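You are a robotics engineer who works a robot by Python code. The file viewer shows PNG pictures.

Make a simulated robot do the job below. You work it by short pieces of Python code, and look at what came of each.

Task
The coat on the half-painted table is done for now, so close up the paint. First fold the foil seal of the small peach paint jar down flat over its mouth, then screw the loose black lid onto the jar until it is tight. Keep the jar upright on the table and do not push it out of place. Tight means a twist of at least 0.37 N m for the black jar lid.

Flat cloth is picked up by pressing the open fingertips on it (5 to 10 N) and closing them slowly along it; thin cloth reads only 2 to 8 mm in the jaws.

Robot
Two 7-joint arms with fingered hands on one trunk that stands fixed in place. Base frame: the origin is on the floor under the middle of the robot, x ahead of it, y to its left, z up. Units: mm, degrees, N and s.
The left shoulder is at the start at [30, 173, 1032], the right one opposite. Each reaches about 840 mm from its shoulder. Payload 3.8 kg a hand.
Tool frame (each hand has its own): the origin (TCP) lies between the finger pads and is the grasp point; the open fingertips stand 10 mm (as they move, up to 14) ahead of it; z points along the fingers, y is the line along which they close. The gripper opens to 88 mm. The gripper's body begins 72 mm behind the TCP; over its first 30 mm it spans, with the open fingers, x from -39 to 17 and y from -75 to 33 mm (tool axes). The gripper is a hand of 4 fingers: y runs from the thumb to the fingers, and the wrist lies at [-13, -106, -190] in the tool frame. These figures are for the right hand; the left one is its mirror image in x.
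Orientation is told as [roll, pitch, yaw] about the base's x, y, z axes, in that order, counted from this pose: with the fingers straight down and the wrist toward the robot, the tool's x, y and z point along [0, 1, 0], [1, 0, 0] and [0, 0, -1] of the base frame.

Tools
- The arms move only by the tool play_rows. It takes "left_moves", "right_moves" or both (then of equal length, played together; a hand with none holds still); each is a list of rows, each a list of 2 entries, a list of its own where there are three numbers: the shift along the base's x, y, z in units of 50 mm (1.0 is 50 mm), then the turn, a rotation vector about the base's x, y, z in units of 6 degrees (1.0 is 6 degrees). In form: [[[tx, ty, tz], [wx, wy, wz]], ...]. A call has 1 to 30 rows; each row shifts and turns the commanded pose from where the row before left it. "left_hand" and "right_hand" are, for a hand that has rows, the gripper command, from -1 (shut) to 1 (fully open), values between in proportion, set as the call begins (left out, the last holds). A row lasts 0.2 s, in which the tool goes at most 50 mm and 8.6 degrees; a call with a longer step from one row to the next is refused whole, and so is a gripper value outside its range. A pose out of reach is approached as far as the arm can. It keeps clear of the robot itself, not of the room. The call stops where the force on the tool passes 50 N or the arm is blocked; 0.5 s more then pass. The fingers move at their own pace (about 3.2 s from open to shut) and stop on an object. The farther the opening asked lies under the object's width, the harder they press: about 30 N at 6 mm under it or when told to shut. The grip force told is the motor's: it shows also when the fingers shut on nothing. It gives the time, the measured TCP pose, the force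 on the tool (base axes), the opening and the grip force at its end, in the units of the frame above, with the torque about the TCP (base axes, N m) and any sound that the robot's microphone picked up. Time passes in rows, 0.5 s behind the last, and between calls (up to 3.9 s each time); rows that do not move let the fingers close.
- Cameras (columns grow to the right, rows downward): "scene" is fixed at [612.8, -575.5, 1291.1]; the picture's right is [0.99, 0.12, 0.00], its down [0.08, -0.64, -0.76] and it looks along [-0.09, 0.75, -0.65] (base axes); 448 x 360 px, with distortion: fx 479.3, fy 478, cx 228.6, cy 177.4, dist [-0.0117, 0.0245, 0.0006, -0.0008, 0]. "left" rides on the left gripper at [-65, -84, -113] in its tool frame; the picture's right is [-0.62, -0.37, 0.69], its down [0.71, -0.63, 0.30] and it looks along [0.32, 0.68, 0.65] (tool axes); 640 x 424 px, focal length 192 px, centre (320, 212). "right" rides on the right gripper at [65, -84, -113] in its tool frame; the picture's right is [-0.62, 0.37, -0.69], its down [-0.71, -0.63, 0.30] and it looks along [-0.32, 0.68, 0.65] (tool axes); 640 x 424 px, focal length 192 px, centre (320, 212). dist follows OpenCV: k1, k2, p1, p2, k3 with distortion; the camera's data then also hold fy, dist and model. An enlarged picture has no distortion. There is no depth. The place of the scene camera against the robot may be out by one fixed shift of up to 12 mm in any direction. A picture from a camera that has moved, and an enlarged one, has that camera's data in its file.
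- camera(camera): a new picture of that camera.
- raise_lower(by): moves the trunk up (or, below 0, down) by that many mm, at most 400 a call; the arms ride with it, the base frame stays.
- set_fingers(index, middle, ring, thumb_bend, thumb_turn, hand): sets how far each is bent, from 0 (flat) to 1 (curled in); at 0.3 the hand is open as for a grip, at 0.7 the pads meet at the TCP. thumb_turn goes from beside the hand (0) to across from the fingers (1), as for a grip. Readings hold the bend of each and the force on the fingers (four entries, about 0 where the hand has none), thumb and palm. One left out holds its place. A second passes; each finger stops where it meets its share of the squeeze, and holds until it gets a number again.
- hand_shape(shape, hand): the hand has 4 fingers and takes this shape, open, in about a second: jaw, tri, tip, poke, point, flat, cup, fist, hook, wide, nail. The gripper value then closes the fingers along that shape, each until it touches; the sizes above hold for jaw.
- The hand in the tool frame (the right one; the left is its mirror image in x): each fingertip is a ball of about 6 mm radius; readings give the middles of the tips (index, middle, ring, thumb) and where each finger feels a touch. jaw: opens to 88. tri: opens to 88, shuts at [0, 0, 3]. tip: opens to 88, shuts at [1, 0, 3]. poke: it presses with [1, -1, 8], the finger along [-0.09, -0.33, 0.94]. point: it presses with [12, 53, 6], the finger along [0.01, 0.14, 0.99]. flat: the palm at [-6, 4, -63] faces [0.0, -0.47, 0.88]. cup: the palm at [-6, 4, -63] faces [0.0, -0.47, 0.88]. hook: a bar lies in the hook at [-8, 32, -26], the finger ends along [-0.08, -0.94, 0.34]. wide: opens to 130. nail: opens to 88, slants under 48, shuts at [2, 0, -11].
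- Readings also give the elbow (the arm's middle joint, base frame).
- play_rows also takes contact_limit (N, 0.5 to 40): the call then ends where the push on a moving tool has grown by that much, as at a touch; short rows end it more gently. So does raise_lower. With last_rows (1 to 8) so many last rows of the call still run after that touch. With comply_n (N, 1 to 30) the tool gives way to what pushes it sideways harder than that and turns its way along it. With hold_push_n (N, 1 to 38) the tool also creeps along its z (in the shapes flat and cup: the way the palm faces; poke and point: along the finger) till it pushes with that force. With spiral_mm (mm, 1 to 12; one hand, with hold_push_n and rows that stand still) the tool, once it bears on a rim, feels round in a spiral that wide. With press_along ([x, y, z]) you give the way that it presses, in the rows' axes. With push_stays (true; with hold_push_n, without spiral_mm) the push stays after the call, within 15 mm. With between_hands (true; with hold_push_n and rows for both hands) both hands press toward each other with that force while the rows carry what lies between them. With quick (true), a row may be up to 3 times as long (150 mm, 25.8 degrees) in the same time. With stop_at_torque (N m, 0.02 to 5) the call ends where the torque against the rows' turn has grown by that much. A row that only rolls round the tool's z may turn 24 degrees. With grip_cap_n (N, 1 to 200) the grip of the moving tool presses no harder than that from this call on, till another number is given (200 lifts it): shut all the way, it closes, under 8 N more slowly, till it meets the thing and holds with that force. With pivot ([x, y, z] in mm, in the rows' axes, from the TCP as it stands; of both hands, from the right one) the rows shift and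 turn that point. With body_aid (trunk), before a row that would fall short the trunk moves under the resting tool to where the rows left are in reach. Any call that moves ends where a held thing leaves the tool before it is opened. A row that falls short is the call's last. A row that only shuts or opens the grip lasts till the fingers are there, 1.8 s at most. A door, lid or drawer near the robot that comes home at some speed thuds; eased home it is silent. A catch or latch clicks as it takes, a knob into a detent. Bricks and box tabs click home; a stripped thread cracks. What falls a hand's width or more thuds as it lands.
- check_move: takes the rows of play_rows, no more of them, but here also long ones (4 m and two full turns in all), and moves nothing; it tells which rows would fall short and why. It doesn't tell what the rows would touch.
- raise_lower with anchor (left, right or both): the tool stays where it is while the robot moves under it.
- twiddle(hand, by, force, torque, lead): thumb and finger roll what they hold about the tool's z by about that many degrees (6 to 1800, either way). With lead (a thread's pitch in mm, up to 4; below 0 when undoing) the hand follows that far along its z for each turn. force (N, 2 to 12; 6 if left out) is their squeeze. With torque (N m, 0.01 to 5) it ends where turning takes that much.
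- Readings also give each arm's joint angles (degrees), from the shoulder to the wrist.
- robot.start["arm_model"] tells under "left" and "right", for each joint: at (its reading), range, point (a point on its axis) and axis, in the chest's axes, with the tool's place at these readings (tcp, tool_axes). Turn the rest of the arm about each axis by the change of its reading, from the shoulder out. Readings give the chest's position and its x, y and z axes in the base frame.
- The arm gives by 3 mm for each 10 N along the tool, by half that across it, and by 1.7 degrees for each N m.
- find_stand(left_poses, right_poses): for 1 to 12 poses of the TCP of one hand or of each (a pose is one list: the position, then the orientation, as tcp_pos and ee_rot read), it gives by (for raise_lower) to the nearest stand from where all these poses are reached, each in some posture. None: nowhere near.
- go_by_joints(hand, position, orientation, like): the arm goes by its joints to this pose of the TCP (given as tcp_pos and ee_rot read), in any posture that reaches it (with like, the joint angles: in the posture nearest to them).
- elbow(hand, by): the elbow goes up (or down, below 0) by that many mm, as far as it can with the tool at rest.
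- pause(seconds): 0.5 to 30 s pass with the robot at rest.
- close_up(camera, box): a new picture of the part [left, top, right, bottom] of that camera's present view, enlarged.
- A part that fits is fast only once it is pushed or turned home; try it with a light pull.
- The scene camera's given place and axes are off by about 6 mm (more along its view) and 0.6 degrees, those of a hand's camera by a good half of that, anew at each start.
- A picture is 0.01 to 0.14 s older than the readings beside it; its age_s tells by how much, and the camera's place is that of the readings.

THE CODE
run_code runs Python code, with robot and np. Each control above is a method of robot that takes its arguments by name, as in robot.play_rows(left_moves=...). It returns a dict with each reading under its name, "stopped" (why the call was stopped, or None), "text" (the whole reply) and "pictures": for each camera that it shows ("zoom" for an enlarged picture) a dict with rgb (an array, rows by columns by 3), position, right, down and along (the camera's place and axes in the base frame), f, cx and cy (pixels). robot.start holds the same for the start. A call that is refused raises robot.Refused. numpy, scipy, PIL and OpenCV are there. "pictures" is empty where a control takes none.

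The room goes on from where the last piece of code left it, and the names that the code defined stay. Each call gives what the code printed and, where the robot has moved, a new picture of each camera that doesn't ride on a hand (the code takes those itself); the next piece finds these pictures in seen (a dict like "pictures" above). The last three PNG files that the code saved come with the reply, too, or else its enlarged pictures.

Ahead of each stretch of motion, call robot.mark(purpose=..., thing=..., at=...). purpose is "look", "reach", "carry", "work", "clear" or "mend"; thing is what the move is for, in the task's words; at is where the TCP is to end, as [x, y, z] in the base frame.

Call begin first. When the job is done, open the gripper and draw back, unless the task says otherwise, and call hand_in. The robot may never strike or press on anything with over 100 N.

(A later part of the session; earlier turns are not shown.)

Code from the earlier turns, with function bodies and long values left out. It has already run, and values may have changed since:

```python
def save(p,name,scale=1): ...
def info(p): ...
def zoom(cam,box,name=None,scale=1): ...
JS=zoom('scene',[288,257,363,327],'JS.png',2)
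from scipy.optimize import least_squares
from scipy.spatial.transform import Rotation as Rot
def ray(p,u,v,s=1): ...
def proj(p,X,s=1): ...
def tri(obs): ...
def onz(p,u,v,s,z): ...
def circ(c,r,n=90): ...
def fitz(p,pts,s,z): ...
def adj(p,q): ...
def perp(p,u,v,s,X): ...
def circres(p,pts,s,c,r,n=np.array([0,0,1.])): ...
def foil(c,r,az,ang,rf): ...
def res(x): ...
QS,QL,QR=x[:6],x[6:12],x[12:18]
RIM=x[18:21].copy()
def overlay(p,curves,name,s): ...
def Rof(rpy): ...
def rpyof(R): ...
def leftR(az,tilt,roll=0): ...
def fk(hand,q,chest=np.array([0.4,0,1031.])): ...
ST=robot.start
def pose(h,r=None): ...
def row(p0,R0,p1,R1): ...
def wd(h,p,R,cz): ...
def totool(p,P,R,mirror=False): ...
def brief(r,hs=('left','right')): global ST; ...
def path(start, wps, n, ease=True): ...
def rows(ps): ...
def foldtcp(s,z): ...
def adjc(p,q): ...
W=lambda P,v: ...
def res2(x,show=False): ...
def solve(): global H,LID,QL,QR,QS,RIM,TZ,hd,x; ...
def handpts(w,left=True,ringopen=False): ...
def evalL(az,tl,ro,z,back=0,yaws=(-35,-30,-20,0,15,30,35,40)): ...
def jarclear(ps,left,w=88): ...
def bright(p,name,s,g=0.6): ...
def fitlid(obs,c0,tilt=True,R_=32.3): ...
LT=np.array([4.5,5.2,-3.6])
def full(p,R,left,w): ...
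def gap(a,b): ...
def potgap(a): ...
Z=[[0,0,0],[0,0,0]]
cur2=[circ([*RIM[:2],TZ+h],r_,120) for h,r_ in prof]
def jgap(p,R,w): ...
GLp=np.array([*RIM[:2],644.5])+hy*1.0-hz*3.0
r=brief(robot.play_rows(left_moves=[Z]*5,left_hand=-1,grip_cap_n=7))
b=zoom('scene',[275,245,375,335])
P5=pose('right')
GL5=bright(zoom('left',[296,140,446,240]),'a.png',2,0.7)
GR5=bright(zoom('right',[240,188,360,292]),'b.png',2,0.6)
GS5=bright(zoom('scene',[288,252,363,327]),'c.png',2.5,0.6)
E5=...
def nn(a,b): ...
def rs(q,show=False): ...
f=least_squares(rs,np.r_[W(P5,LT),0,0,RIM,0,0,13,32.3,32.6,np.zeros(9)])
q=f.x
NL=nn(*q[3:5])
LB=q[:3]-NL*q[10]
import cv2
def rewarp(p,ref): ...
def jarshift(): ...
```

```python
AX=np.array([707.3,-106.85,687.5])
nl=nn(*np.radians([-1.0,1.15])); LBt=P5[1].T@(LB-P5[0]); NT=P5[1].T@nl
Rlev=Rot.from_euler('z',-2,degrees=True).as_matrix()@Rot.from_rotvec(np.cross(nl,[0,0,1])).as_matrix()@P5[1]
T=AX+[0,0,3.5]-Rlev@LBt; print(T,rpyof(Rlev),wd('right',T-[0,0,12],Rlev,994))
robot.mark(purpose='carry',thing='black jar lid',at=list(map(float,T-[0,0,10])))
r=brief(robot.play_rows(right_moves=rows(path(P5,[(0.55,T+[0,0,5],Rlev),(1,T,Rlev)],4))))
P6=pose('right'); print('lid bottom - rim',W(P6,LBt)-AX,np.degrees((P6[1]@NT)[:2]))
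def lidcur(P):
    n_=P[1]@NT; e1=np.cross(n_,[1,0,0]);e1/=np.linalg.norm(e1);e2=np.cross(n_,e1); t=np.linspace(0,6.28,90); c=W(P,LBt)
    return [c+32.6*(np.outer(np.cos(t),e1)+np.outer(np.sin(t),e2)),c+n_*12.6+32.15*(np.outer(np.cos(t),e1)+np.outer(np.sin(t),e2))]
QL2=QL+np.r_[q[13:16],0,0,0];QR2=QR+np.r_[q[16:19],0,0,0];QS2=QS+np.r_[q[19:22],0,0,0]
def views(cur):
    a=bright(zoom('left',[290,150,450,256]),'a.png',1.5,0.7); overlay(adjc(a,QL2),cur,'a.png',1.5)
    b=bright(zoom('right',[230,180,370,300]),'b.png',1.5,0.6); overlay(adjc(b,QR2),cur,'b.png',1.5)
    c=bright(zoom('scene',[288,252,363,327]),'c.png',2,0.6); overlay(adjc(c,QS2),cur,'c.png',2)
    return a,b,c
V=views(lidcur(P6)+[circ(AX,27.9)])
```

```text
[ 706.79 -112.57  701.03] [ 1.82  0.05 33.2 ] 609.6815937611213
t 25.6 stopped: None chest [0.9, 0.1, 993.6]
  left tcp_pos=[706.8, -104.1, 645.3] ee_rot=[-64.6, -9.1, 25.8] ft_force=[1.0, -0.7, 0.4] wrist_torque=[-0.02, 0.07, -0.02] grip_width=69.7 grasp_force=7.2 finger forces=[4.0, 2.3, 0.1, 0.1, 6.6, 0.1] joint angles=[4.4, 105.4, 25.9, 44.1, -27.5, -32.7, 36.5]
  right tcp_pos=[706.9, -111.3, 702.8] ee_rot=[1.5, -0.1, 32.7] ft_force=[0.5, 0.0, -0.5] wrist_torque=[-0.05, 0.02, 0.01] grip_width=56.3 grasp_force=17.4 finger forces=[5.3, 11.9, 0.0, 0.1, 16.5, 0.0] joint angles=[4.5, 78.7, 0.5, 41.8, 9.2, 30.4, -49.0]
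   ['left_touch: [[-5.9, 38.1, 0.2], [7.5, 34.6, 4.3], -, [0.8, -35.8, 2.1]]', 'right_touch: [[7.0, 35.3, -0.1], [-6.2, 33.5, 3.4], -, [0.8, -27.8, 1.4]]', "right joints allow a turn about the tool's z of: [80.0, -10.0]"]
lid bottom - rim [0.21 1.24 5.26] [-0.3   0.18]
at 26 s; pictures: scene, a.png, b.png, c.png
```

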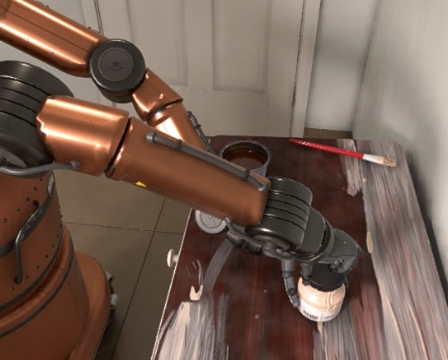

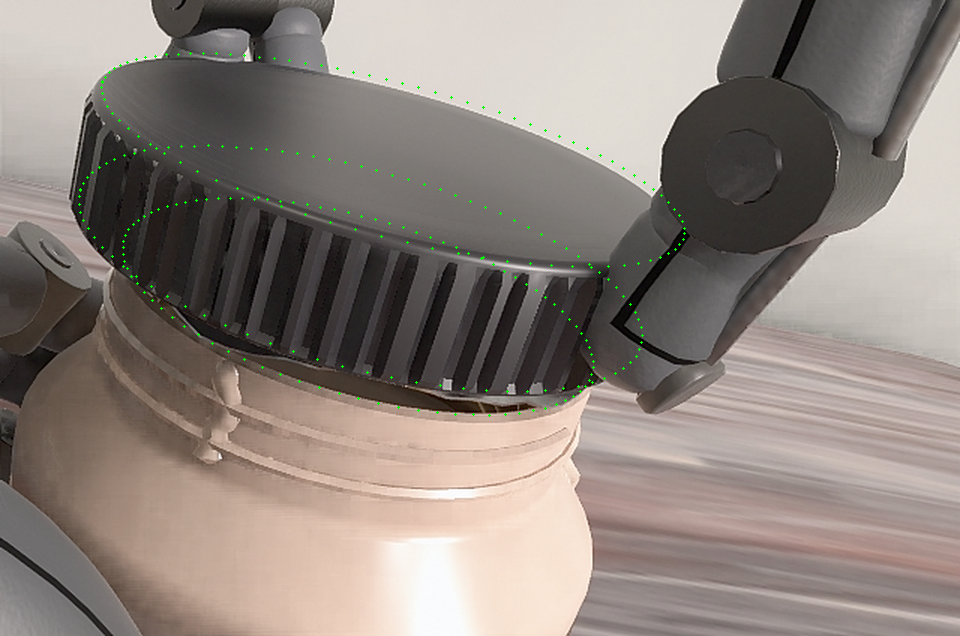

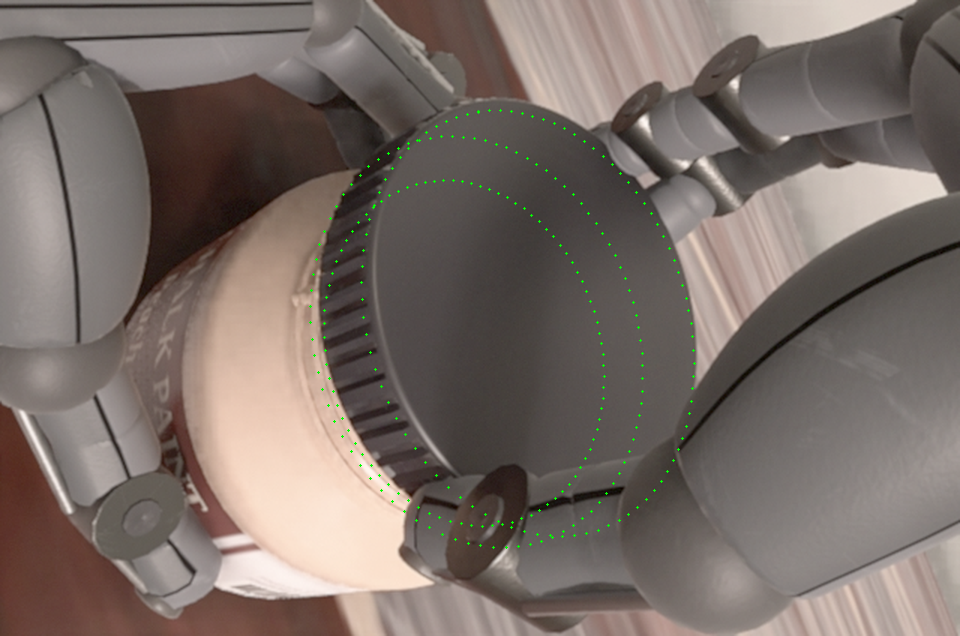

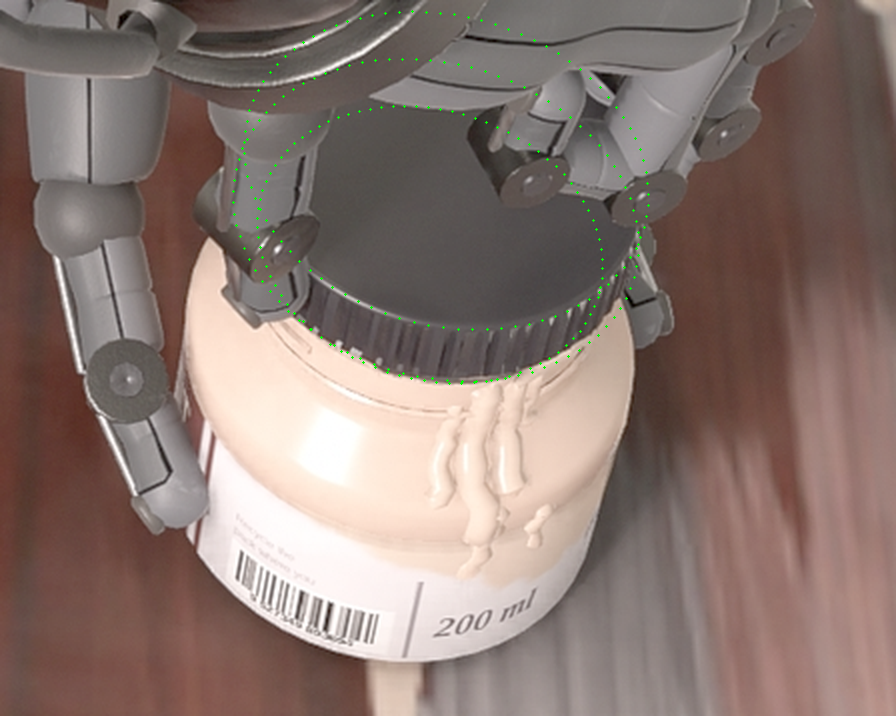

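```python
GL6=bright(zoom('left',[290,152,440,252]),'a.png',2,0.7)
GR6=bright(zoom('right',[240,188,360,292]),'b.png',2,0.6)
GS6=bright(zoom('scene',[288,252,363,327]),'c.png',2.5,0.6)
print(ST['right_fingertips'])
for p_,P_ in((GR5,P5),(GR6,P6)):
    t_=totool(p_,*P_); print(t_['position'],t_['along']*100,t_['right']*100,p_['f'],p_['cx'],p_['cy'])
```

```text
[[6.9, 39.9, 5.3], [-6.9, 36.4, 3.2], [-21.0, -3.7, -54.7], [-0.1, -31.6, 3.1]]
[  65.51  -85.07 -112.31] [-32.39  68.42  65.34] [-62.08  36.75 -69.25] 781.1 401.5 97.8
[  65.21  -84.15 -112.98] [-32.26  68.6   65.21] [-61.92  36.81 -69.37] 781.1 401.5 97.8
at 26 s; pictures: a.png, b.png, c.png
```

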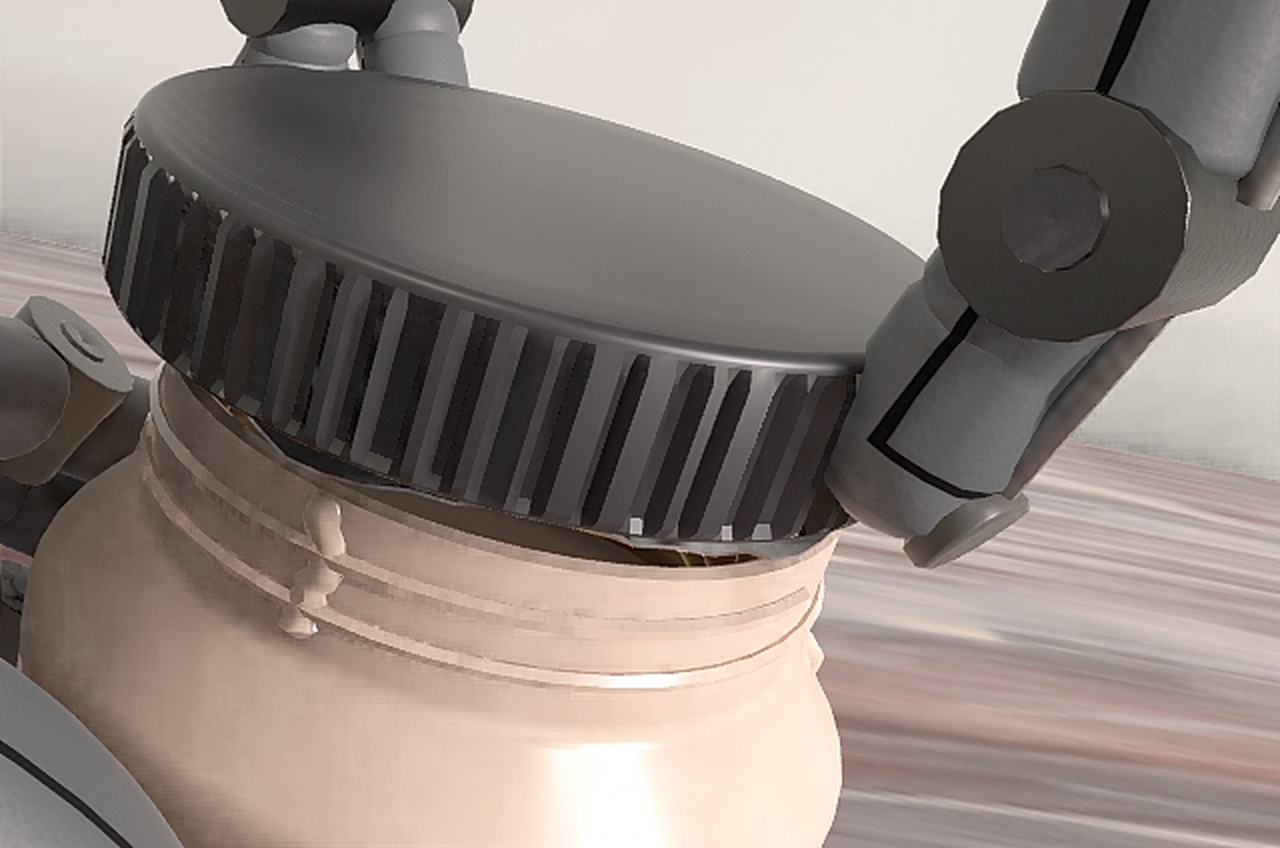

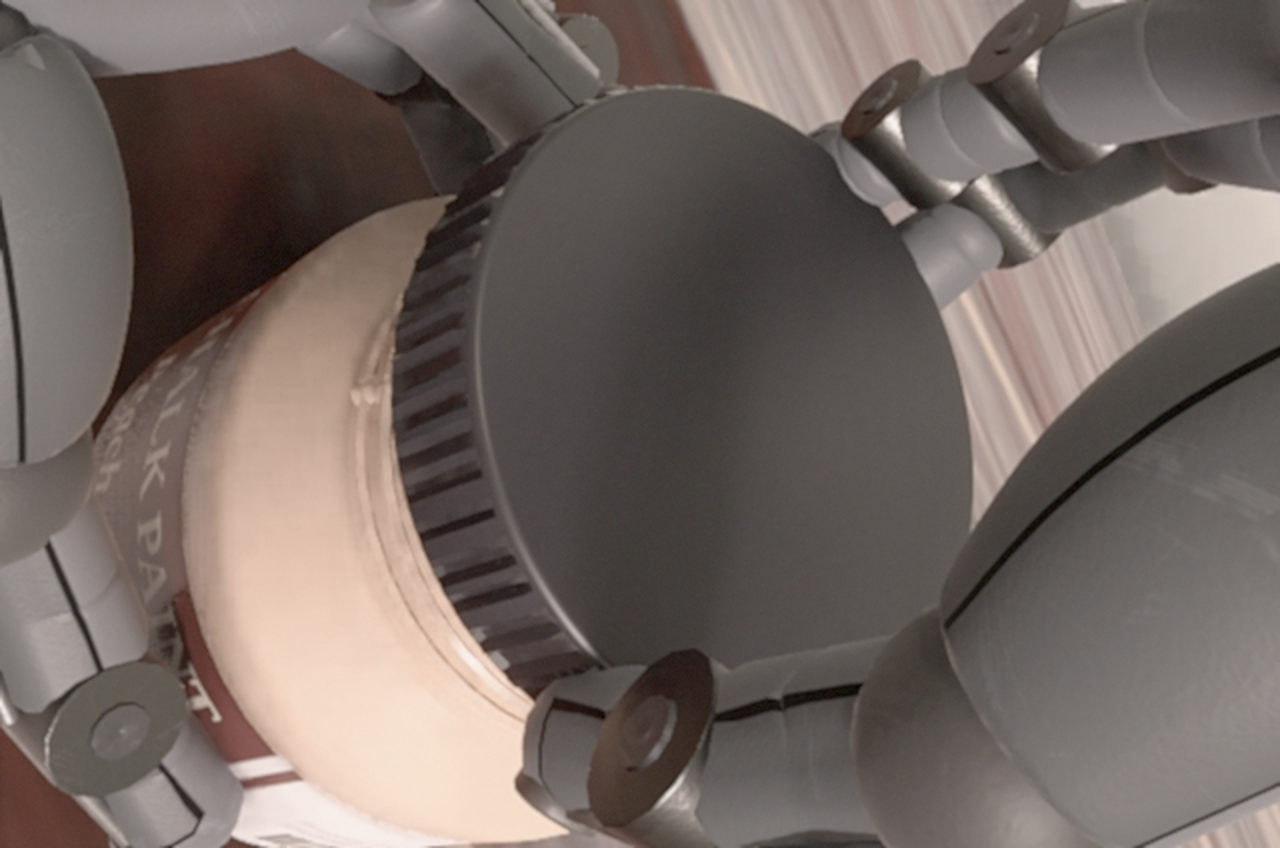

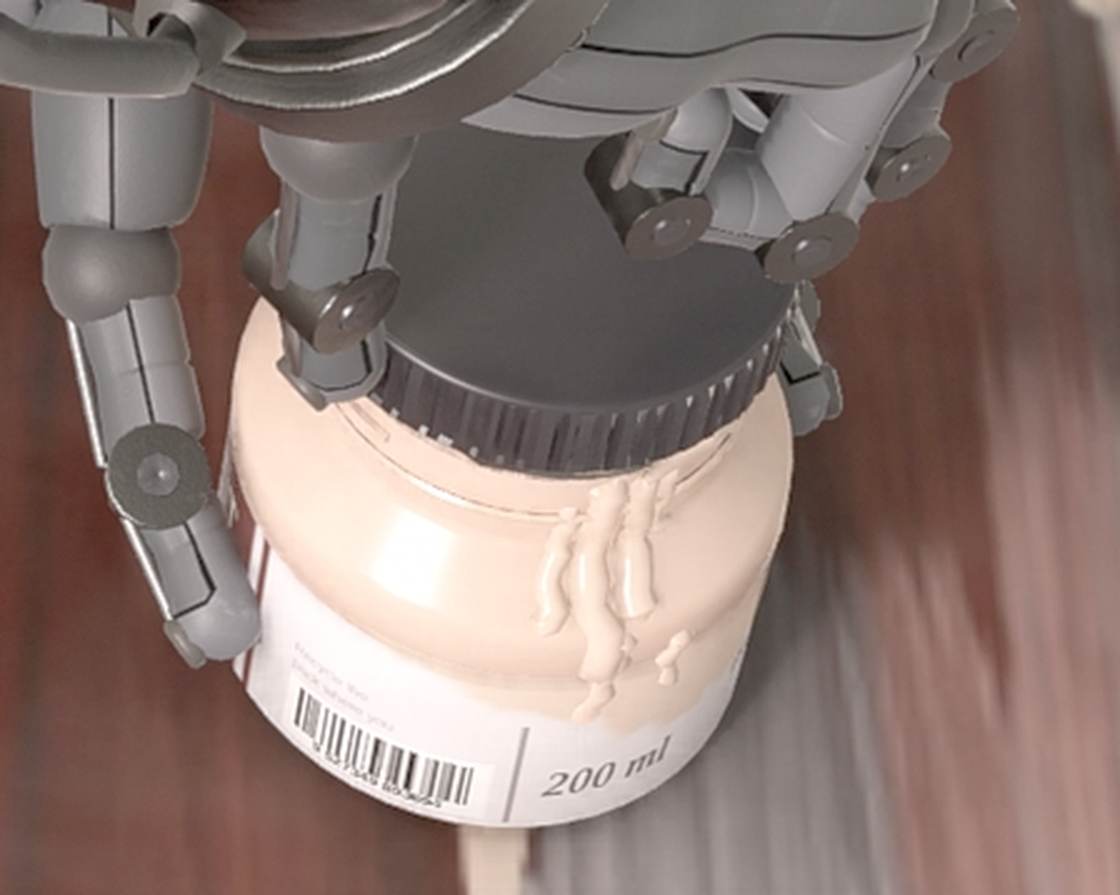

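```python
E6={'l':(GL6,2,[(135,120),(170,78),(250,66),(400,74),(560,107),(720,163),(850,218),(920,260),(155,160),(230,207),(380,272),(540,323),(700,353),(840,362)],[(104,270),(125,322),(190,382),(300,445),(440,497),(560,527),(700,541),(800,537),(850,522)],[(170,385),(230,433),(320,484),(430,530),(560,560),(680,570),(780,561),(830,540)]),
'r':(GR6,2,[(680,88),(600,102),(530,157),(485,250),(475,360),(490,480),(530,575),(590,657),(780,113),(900,235),(948,340),(970,450),(971,520)],[(447,205),(415,262),(394,340),(394,430),(410,520),(445,598),(510,680)],[]),
's':(GS6,2.5,[(395,352),(460,385),(540,407),(620,409),(690,390),(750,350),(790,300)],[(372,403),(430,442),(500,466),(580,474),(650,465),(715,437),(765,388)],[(345,372),(420,432),(500,470),(580,478)])}
def fit6(E_,c0):
    def rs6(z,show=False):
        nl=nn(*z[3:5]); out=[]
        for k,Q in(('l',QL2),('r',QR2),('s',QS2)):
            if k not in E_: continue
            p,s,top,bot,rim=E_[k]; p=adjc(p,Q)
            e=[circres(p,top,s,z[:3]+nl*12.6,32.13,nl),circres(p,bot,s,z[:3],32.58,nl)]
            if show: print(k,[np.abs(a).max().round(2) for a in e if len(a)], circres(p,rim,s,AX,27.9))
            out+=e
        return np.concatenate(out)
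    z=least_squares(rs6,[*c0,0,0]).x; rs6(z,True); print('bottom-rim',z[:3]-AX,'tilt',np.degrees(z[3:])); return z
z6=fit6(E6,W(P6,LBt)); _=fit6({k:E6[k] for k in 'ls'},W(P6,LBt))
```

```text
l [np.float64(0.88), np.float64(0.86)] [1.96 0.99 0.57 0.57 0.24 0.01 0.18 0.54]
r [np.float64(1.45), np.float64(1.06)] []
s [np.float64(1.83), np.float64(1.5)] [ 0.91 -0.31  0.02 -0.15]
bottom-rim [1.44 2.56 4.69] tilt [-0.78 -0.56]
l [np.float64(0.52), np.float64(0.43)] [1.96 0.99 0.57 0.57 0.24 0.01 0.18 0.54]
s [np.float64(0.62), np.float64(0.32)] [ 0.91 -0.31  0.02 -0.15]
bottom-rim [-0.92  2.02  4.8 ] tilt [ 0.39 -0.09]
at 26 s; pictures: none, as the robot has not moved
```

```python
def sh(x_,y_,z_): return [[x_/50,y_/50,z_/50],[0,0,0]]
r=brief(robot.play_rows(right_moves=[sh(0.5,-1.2,-1.2),sh(0.2,-0.5,-1.6)]+[sh(0,0,-1.8)]*7,contact_limit=3))
P7=pose('right'); print('lid bottom - rim',W(P7,LBt)-AX,np.degrees((P7[1]@NT)[:2]),r['right_fingertips'])
dz=(W(P7,LBt)-AX)[2]
V=views([circ(AX+[0,0,dz],32.58),circ(AX+[0,0,dz+12.6],32.13)])
```

```text
t 27.5 stopped: stopped in row 7 (right hand): the force on the tool changed by as much as was asked; the commanded pose now lies on the row's line, as far along as the tool got chest [0.9, 0.1, 993.5]
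  left tcp_pos=[707.1, -104.1, 645.3] ee_rot=[-64.6, -9.0, 25.8] ft_force=[1.0, -0.7, -0.7] wrist_torque=[-0.06, 0.1, -0.03] grip_width=69.7 grasp_force=7.1 finger forces=[4.9, 2.6, 0.0, 0.0, 6.6, 0.0] joint angles=[4.4, 105.4, 26.0, 44.0, -27.6, -32.5, 36.6]
  right tcp_pos=[707.6, -114.4, 694.4] ee_rot=[1.4, -0.2, 32.9] ft_force=[-2.0, -0.3, -0.2] wrist_torque=[0.01, -0.04, 0.0] grip_width=56.3 grasp_force=18.0 finger forces=[4.5, 11.4, 0.0, 0.1, 16.8, 0.0] joint angles=[5.1, 80.4, 0.9, 39.5, 9.1, 30.9, -49.5]
   ['left_touch: [[-6.4, 38.0, -0.4], [7.9, 34.9, 4.0], -, [0.4, -37.1, 1.3]]', 'right_touch: [[7.2, 36.1, 0.3], [-6.0, 33.1, 3.4], -, [0.4, -28.5, 0.8]]', "right joints allow a turn about the tool's z of: [80.0, -10.0]", "stopped in row 7 (right hand): the force on the tool changed by as much as was asked; the commanded pose now lies on the row's line, as far along as the tool got"]
lid bottom - rim [ 0.91 -1.87 -3.14] [-0.44  0.21] [[6.9, 39.9, 5.3], [-7.3, 35.3, 3.7], [-21.0, -3.7, -54.7], [0.2, -30.5, 2.0]]
at 28 s; pictures: scene, a.png, b.png, c.png
```

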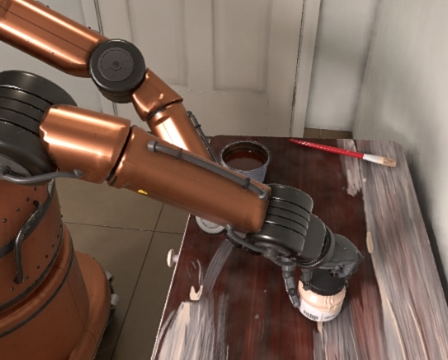

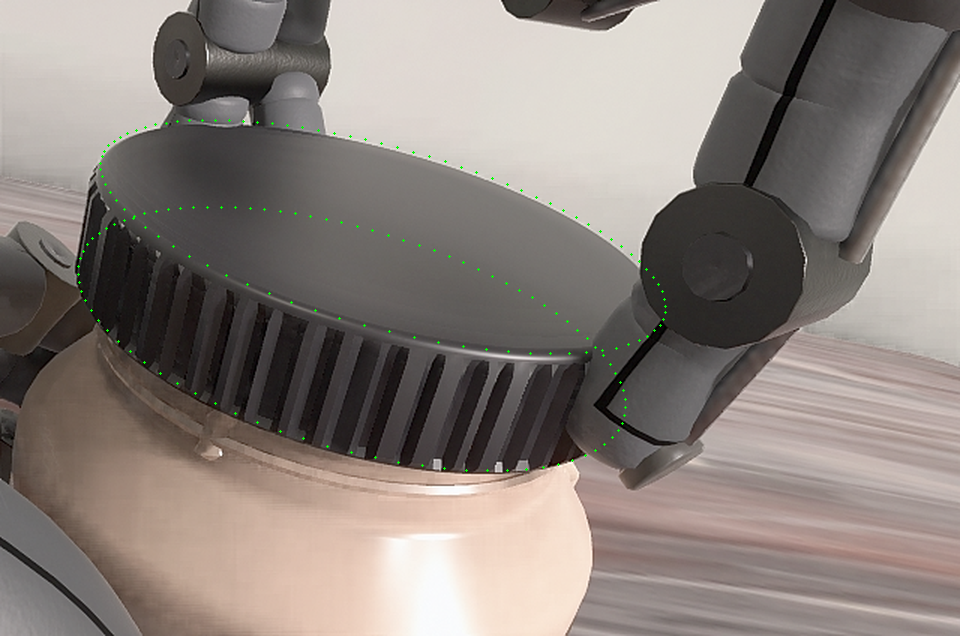

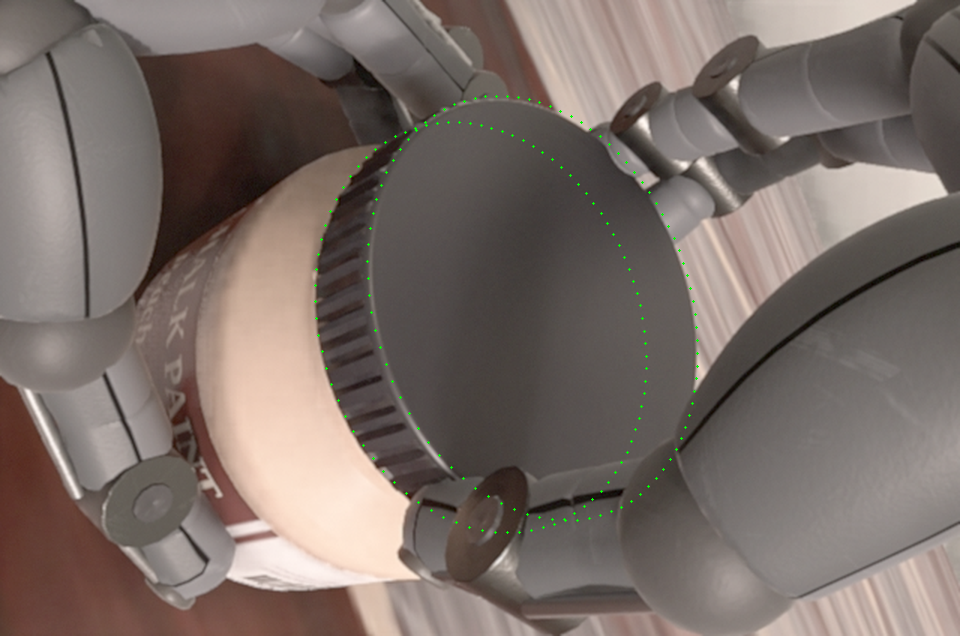

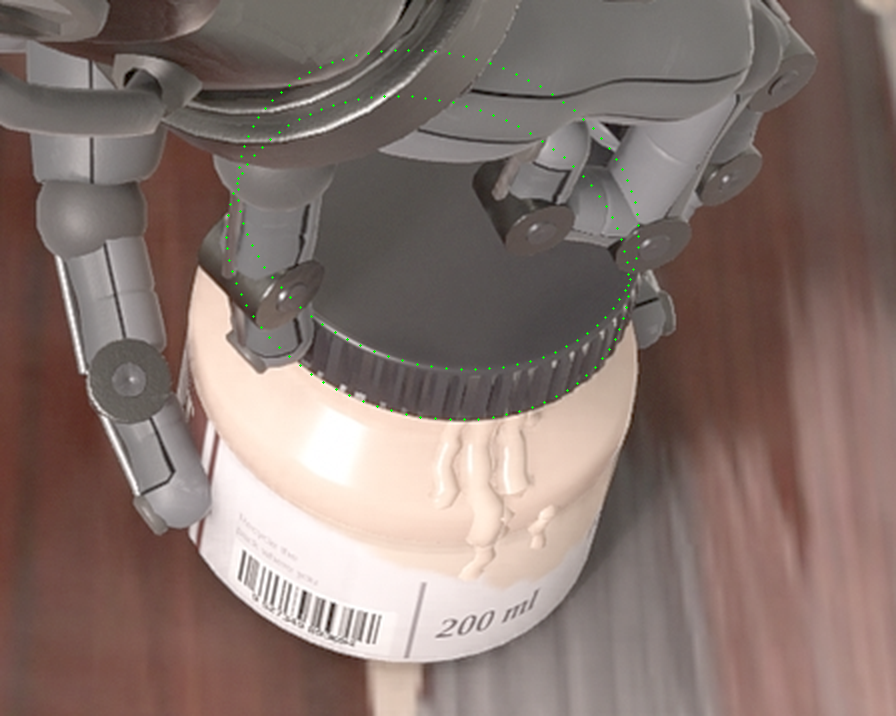

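```python
robot.mark(purpose='work',thing='black jar lid',at=[707,-114,690])
r=brief(robot.play_rows(right_moves=[sh(-0.6,0,0)]+[Z]*5,hold_push_n=4,press_along=[0,0,-1]))
P7=pose('right'); print('lid bottom - rim',W(P7,LBt)-AX,np.degrees((P7[1]@NT)[:2]),r['right_fingertips'])
dz=(W(P7,LBt)-AX)[2]
V=views([circ(AX+[0,0,dz],32.58),circ(AX+[0,0,dz+12.6],32.13)])
```

```text
t 28.9 stopped: None chest [0.7, 0.2, 993.6]
  left tcp_pos=[706.9, -104.1, 645.3] ee_rot=[-64.6, -9.1, 25.8] ft_force=[1.0, 0.0, 0.4] wrist_torque=[-0.03, 0.07, 0.02] grip_width=69.7 grasp_force=6.7 finger forces=[5.0, 2.7, 0.0, 0.0, 6.5, 0.0] joint angles=[4.4, 105.5, 26.0, 43.9, -27.6, -32.5, 36.6]
  right tcp_pos=[707.3, -114.4, 693.9] ee_rot=[1.3, -0.4, 32.7] ft_force=[-1.6, 0.5, 4.5] wrist_torque=[0.04, -0.09, 0.05] grip_width=55.9 grasp_force=18.0 finger forces=[4.6, 11.3, 0.0, 0.0, 16.6, 0.0] joint angles=[5.2, 80.3, 1.1, 40.1, 9.1, 30.3, -49.8]
   ['left_mean force: [1.79, -0.23, -0.2]', 'left_touch: [[-5.6, 38.3, 0.3], [7.3, 34.8, 3.6], -, [0.4, -36.5, 2.5]]', 'right_mean force: [-1.61, 0.29, 3.69]', 'right_touch: [[7.4, 35.8, 0.0], [-5.7, 32.3, 3.0], -, [1.0, -28.1, 1.2]]', "right joints allow a turn about the tool's z of: [80.0, -10.0]"]
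lid bottom - rim [ 0.67 -1.86 -3.64] [-0.66  0.19] [[6.9, 39.9, 5.3], [-7.3, 35.3, 3.7], [-21.0, -3.7, -54.7], [0.2, -30.5, 2.0]]
at 29 s; pictures: scene, a.png, b.png, c.png
```

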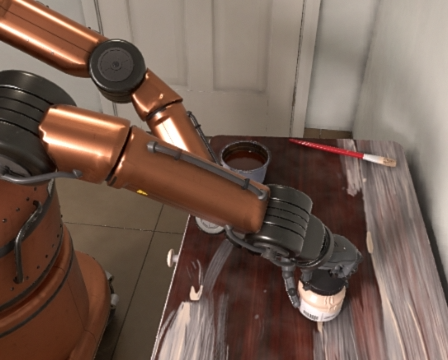

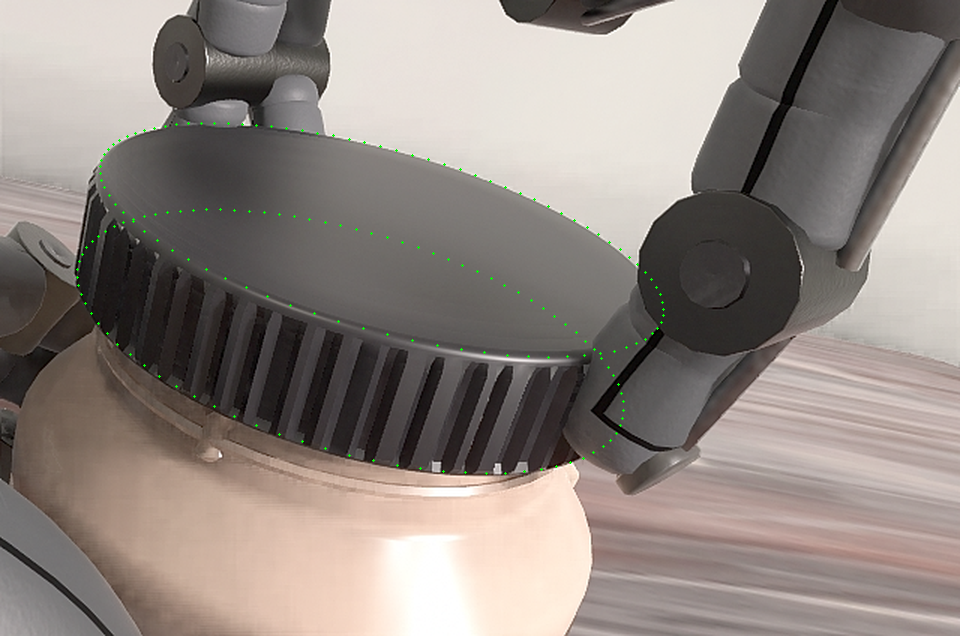

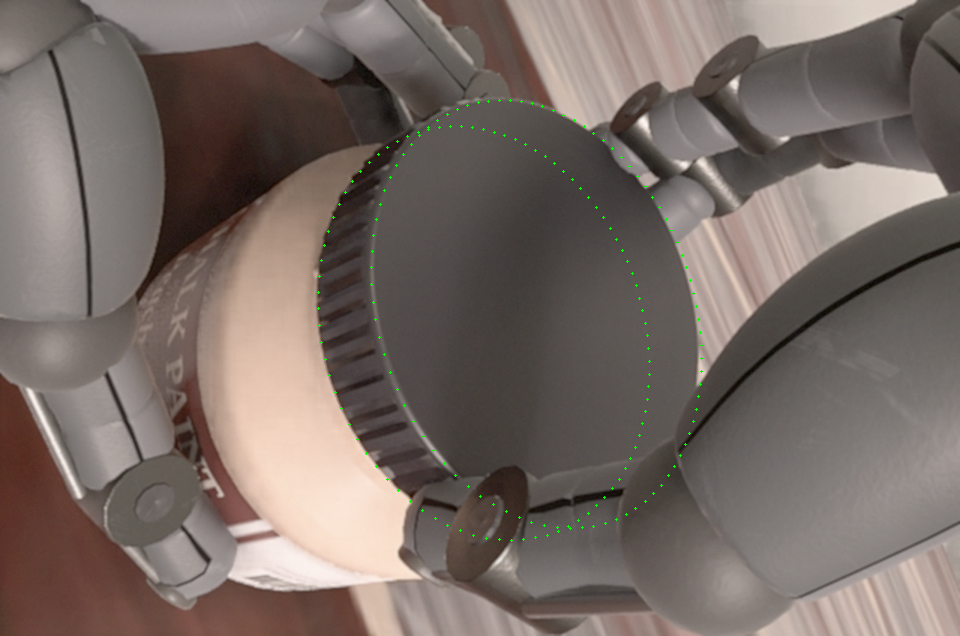

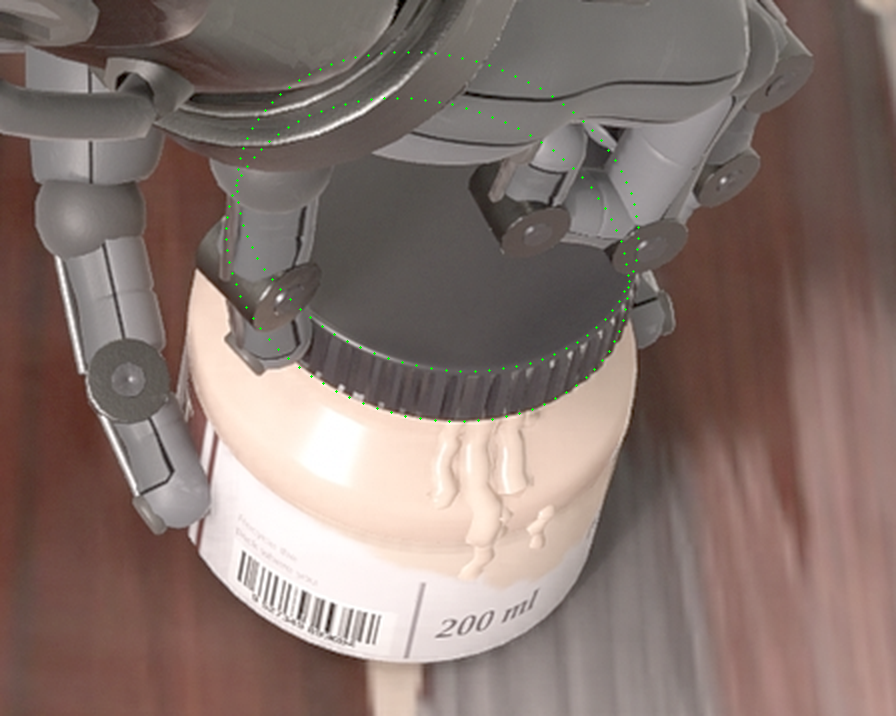

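```python
robot.mark(purpose='work',thing='small peach paint jar (hold it still)',at=list(map(float,pose('left')[0])))
r=brief(robot.play_rows(left_moves=[Z]*2,left_hand=-1,grip_cap_n=20)); print(r['left_fingertips'])
_=jarshift()
PL=pose('left'); P7=pose('right')
for zt in (694,687):
  for w in (62,76):
    print(zt,w,[(yaw,round(gap(full(*PL,True,69),full(np.r_[AX[:2],zt]-Rof([0,0,yaw])@[3,3,0],Rof([0,0,yaw]),False,w)))) for yaw in (35,30,15,0,-15,-25,-30,-35,-40)])
def turnposes(P,ang,n,dz=0):
    out=[]
    for u in np.linspace(0,1,n+1):
        Rz=Rot.from_euler('z',ang*u,degrees=True).as_matrix(); out.append((AX+Rz@(P[0]-AX)+[0,0,dz*u],Rz@P[1]))
    return out
tp=turnposes(P7,-70,10); print([round(wd('right',*a,994)) for a in tp]); print(robot.check_move(right_moves=rows(tp))['text'])
```

```text
t 29.7 stopped: None chest [0.7, 0.2, 993.6]
  left tcp_pos=[706.6, -104.4, 645.2] ee_rot=[-64.6, -9.0, 25.8] ft_force=[2.2, -0.5, -0.2] wrist_torque=[-0.06, 0.1, 0.0] grip_width=68.8 grasp_force=19.9 finger forces=[12.8, 6.0, 0.4, 0.0, 18.5, 0.1] joint angles=[4.4, 105.5, 26.0, 43.9, -27.6, -32.5, 36.6]
  right tcp_pos=[707.3, -114.4, 693.9] ee_rot=[1.3, -0.4, 32.7] ft_force=[-1.9, 0.0, 4.0] wrist_torque=[0.04, -0.12, 0.0] grip_width=55.9 grasp_force=17.7 finger forces=[4.8, 11.4, 0.1, 0.0, 16.4, 0.1] joint angles=[5.2, 80.3, 1.1, 40.0, 9.1, 30.3, -49.8]
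   ['left_mean force: [1.32, -0.15, -0.02]', 'left_touch: [[-5.5, 37.2, -0.5], [9.4, 35.0, 4.1], [21.8, 30.9, 1.3], [-0.1, -37.2, 2.0]]', 'right_mean force: [-1.16, 0.06, 3.76]', 'right_touch: [[7.3, 36.0, -0.5], [-5.8, 33.6, 3.3], -, [0.5, -28.3, 1.4]]', "left joints allow a turn about the tool's z of: [20.0, -40.0]"]
[[-4.1, 41.2, 3.8], [9.6, 38.2, 3.0], [23.0, 35.5, 0.6], [-0.5, -40.1, 3.2]]
barcode shift mm [ 0.32 -0.32] 0.98
200ml shift mm [ 0.32 -0.32] 0.98
drips shift mm [ 0.32 -0.32] 0.97
694 62 [(35, 15), (30, 17), (15, 21), (0, 23), (-15, 16), (-25, 12), (-30, 10), (-35, 9), (-40, 9)]
694 76 [(35, 16), (30, 17), (15, 22), (0, 22), (-15, 13), (-25, 7), (-30, 5), (-35, 4), (-40, 3)]
687 62 [(35, 9), (30, 11), (15, 15), (0, 18), (-15, 11), (-25, 8), (-30, 6), (-35, 5), (-40, 5)]
687 76 [(35, 10), (30, 11), (15, 16), (0, 18), (-15, 8), (-25, 3), (-30, 1), (-35, 0), (-40, -1)]
[607, 598, 590, 584, 580, 578, 578, 580, 584, 589, 597]
every row is in reach
right fingertips at the last pose, as now bent (base frame): [[736.0, -127.0, 686.0], [724.0, -136.0, 687.0], [683.0, -125.0, 745.0], [675.0, -90.0, 688.0]]
at 30 s; pictures: scene, 126_zoom.png
```

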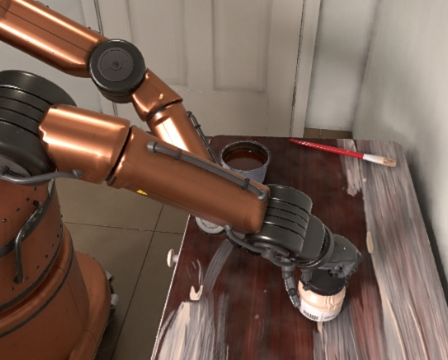

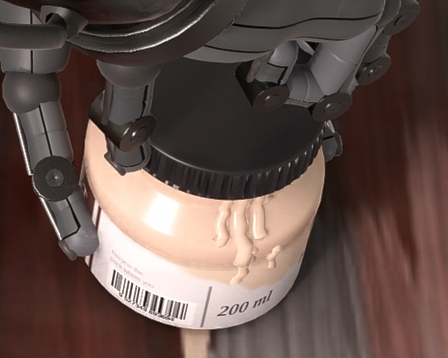

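```python
AX=np.array([707.5,-106.8,687.5])
def stroke(ang,n,tq=0.3,push=4,piv=None):
    P=pose('right'); piv=(AX-P[0])*[1,1,0] if piv is None else np.array(piv)
    end=turnposes(P,ang,1)[-1][0]
    robot.mark(purpose='work',thing='black jar lid',at=list(map(float,end)))
    r=brief(robot.play_rows(right_moves=[[[0,0,0],[0,0,ang/n/6]]]*n,pivot=list(map(float,piv)),hold_push_n=push,press_along=[0,0,-1],stop_at_torque=tq))
    P=pose('right'); print('axis in tool',P[1].T@(AX-P[0]),r['right_fingertips']); return r
r=stroke(-70,10,piv=[0,7,0])
P7=pose('right'); dz=(W(P7,LBt)-AX)[2]; print(dz)
V=views([circ(AX+[0,0,dz],32.58),circ(AX+[0,0,dz+12.6],32.13)])
```

```text
t 32.1 stopped: None chest [0.7, 0.3, 993.6]
  left tcp_pos=[706.9, -106.4, 644.7] ee_rot=[-64.5, -8.9, 25.7] ft_force=[0.3, -1.2, -1.6] wrist_torque=[-0.05, 0.14, -0.05] grip_width=68.8 grasp_force=20.3 finger forces=[12.2, 5.9, 0.3, 0.0, 18.9, 0.0] joint angles=[4.4, 105.4, 25.9, 44.1, -27.7, -32.5, 36.6]
  right tcp_pos=[699.9, -110.0, 693.3] ee_rot=[1.6, -0.2, -36.8] ft_force=[0.3, 1.6, 4.9] wrist_torque=[-0.09, -0.07, 0.07] grip_width=55.9 grasp_force=17.9 finger forces=[4.3, 11.6, 0.0, 0.0, 16.7, 0.0] joint angles=[-28.2, 95.5, -66.5, 47.5, 28.6, 32.8, 47.1]
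   ['left_touch: [[-5.2, 38.0, 0.5], [8.0, 35.2, 4.1], -, [-0.2, -37.8, 2.0]]', 'right_touch: [[7.0, 36.4, -0.1], [-6.0, 32.6, 3.7], -, [-0.1, -28.4, 1.3]]', "right joints allow a turn about the tool's z of: [10.0, -80.0]"]
axis in tool [6.95 4.15 6.01] [[6.9, 39.9, 5.3], [-7.3, 35.3, 3.7], [-21.0, -3.7, -54.7], [-1.9, -31.5, 1.5]]
-4.226789076326895
at 32 s; pictures: scene, a.png, b.png, c.png
```

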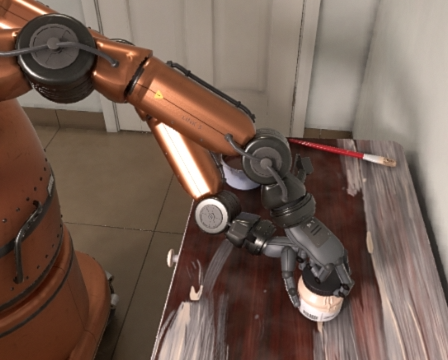

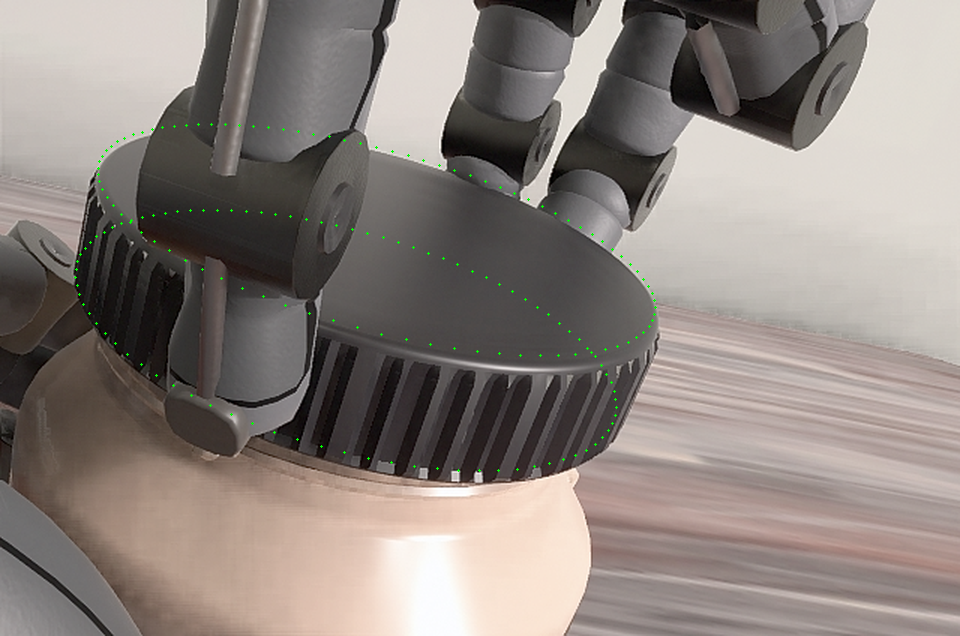

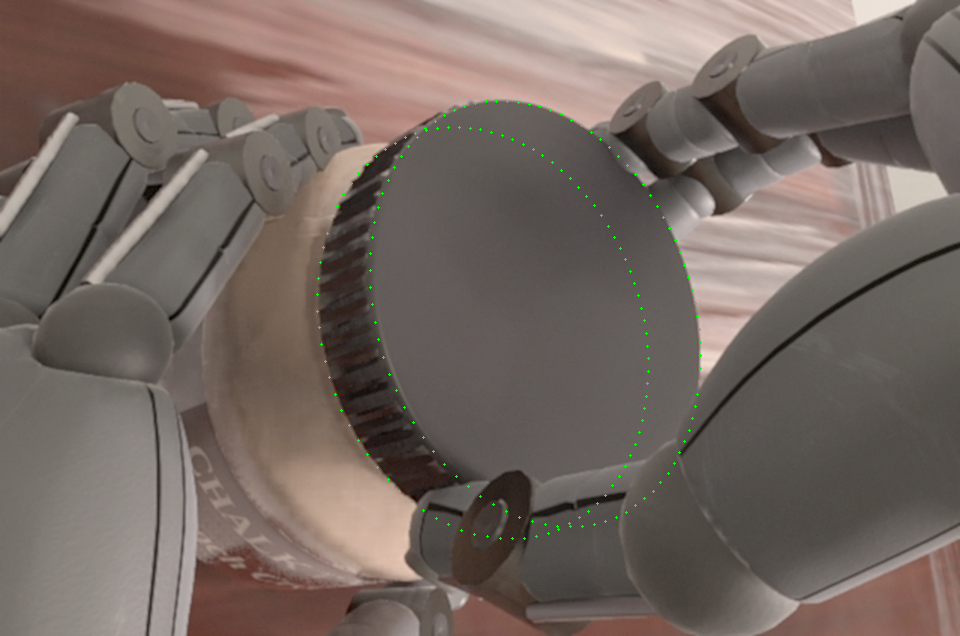

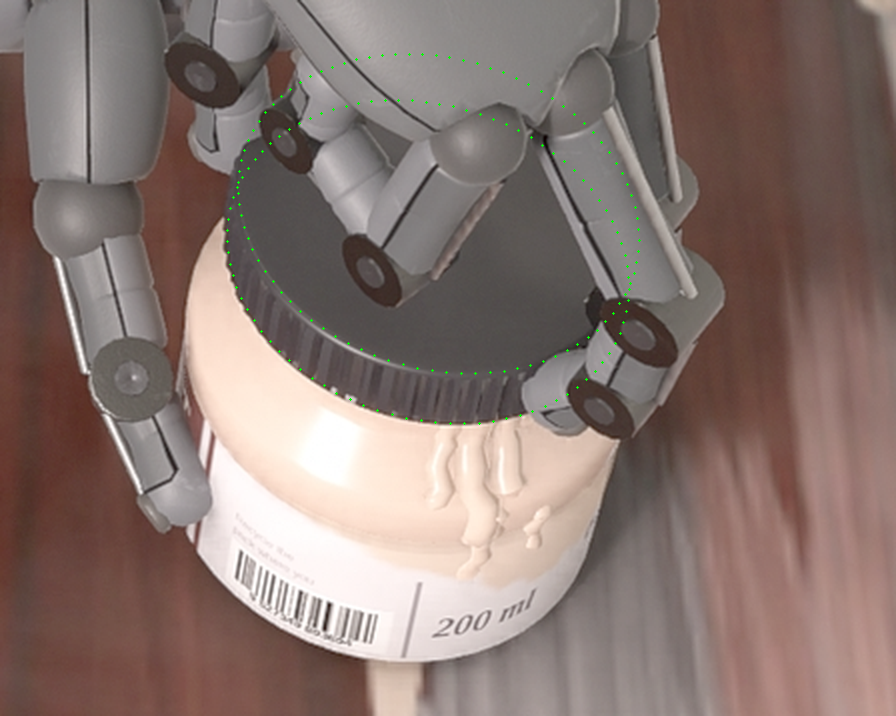

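```python
def regrip(yaw=37,dz=1.3,offs=(0,1.5),gain=1.0,level=False,cap=18):
    P=pose('right'); y0=ST['right_ee_rot'][2]
    R1_=Rof([0,0,yaw]) if level else Rot.from_euler('z',yaw-y0,degrees=True).as_matrix()@P[1]
    o0=(P[1].T@((AX-P[0])*[1,1,0]))*[1,1,0]; o1=o0+gain*(np.r_[offs,0]-o0)
    n=int(np.ceil(abs(yaw-y0)/8.45)); rv=Rot.from_matrix(R1_@P[1].T).as_rotvec(); ps=[]
    for u in np.linspace(0,1,n+1):
        R_=Rot.from_rotvec(rv*u).as_matrix()@P[1]; k=min(1,u*3); o=o0+(o1-o0)*k
        ps.append((np.r_[(AX-R_@o)[:2],P[0][2]+dz*k],R_))
    print('reach',wd('right',*ps[-1],994),ps[-1][0])
    robot.mark(purpose='work',thing='black jar lid (new grip for the next turn)',at=list(map(float,ps[-1][0])))
    r=brief(robot.play_rows(right_moves=[Z]+rows(ps),right_hand=0.76),['right']); print(r['right_fingertips'])
    P=pose('right'); print('axis in tool',P[1].T@(AX-P[0])); return r
def shut(cap=18):
    r=brief(robot.play_rows(right_moves=[Z],right_hand=-1,grip_cap_n=cap)); print(r['right_fingertips']); return r
r=regrip(level=True)
if r['stopped'] is None and np.linalg.norm((pose('right')[0]-AX)[:2])<4.5: shut()
V=views([circ(AX+[0,0,-4.5],32.58),circ(AX+[0,0,-4.5+12.6],32.13)])
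```

```text
reach 609.2787684158003 [ 706.3 -107.7  694.6]
t 36.9 stopped: None chest [0.8, 0.1, 993.6]
  right tcp_pos=[706.3, -108.2, 691.8] ee_rot=[0.0, 0.1, 36.7] ft_force=[-0.6, 0.3, 0.0] wrist_torque=[0.02, -0.01, 0.0] grip_width=77.2 grasp_force=0.0 finger forces=[0.1, 0.0, 0.0, 0.0, 0.0, 0.0] joint angles=[5.1, 81.5, 2.7, 38.0, 6.6, 32.3, -52.0]
   ['left_touch: [[-6.5, 37.7, -0.3], [7.8, 35.0, 3.9], [22.0, 31.0, 1.6], [0.7, -37.7, 2.1]]', "right joints allow a turn about the tool's z of: [80.0, -10.0]"]
[[6.6, 44.3, 3.4], [-7.3, 44.6, 4.1], [-21.1, -6.0, -47.4], [0.2, -45.4, 2.1]]
axis in tool [0.41 1.81 4.3 ]
t 39.3 stopped: None chest [0.9, 0.2, 993.6]
  left tcp_pos=[707.3, -106.2, 644.9] ee_rot=[-64.6, -9.1, 25.8] ft_force=[0.9, -0.1, 1.4] wrist_torque=[0.0, 0.06, 0.0] grip_width=68.7 grasp_force=20.2 finger forces=[11.9, 6.3, 0.2, 0.0, 18.4, 0.0] joint angles=[4.4, 105.4, 25.9, 44.1, -27.5, -32.7, 36.4]
  right tcp_pos=[706.9, -108.3, 690.1] ee_rot=[0.0, 0.2, 36.6] ft_force=[-0.6, 1.1, -0.1] wrist_torque=[0.04, 0.05, -0.05] grip_width=55.9 grasp_force=18.2 finger forces=[9.5, 8.3, 0.1, 0.1, 17.9, 0.0] joint angles=[5.2, 81.6, 2.7, 37.7, 6.6, 32.5, -51.9]
   ['left_mean force: [0.09, 0.07, 0.35]', 'left_touch: [[-6.4, 38.0, -0.3], [8.1, 34.4, 4.5], [21.5, 31.2, 1.3], [0.0, -37.1, 1.9]]', 'right_mean force: [-0.2, 0.2, 0.07]', 'right_touch: [[7.1, 31.7, 2.4], [-6.7, 32.3, 2.6], -, [-0.1, -31.1, 2.1]]', "right joints allow a turn about the tool's z of: [80.0, -10.0]"]
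[[8.1, 34.6, 2.6], [-7.8, 35.0, 2.6], [-20.8, -4.1, -53.9], [0.3, -34.8, 3.3]]
at 39 s; pictures: scene, a.png, b.png, c.png
```

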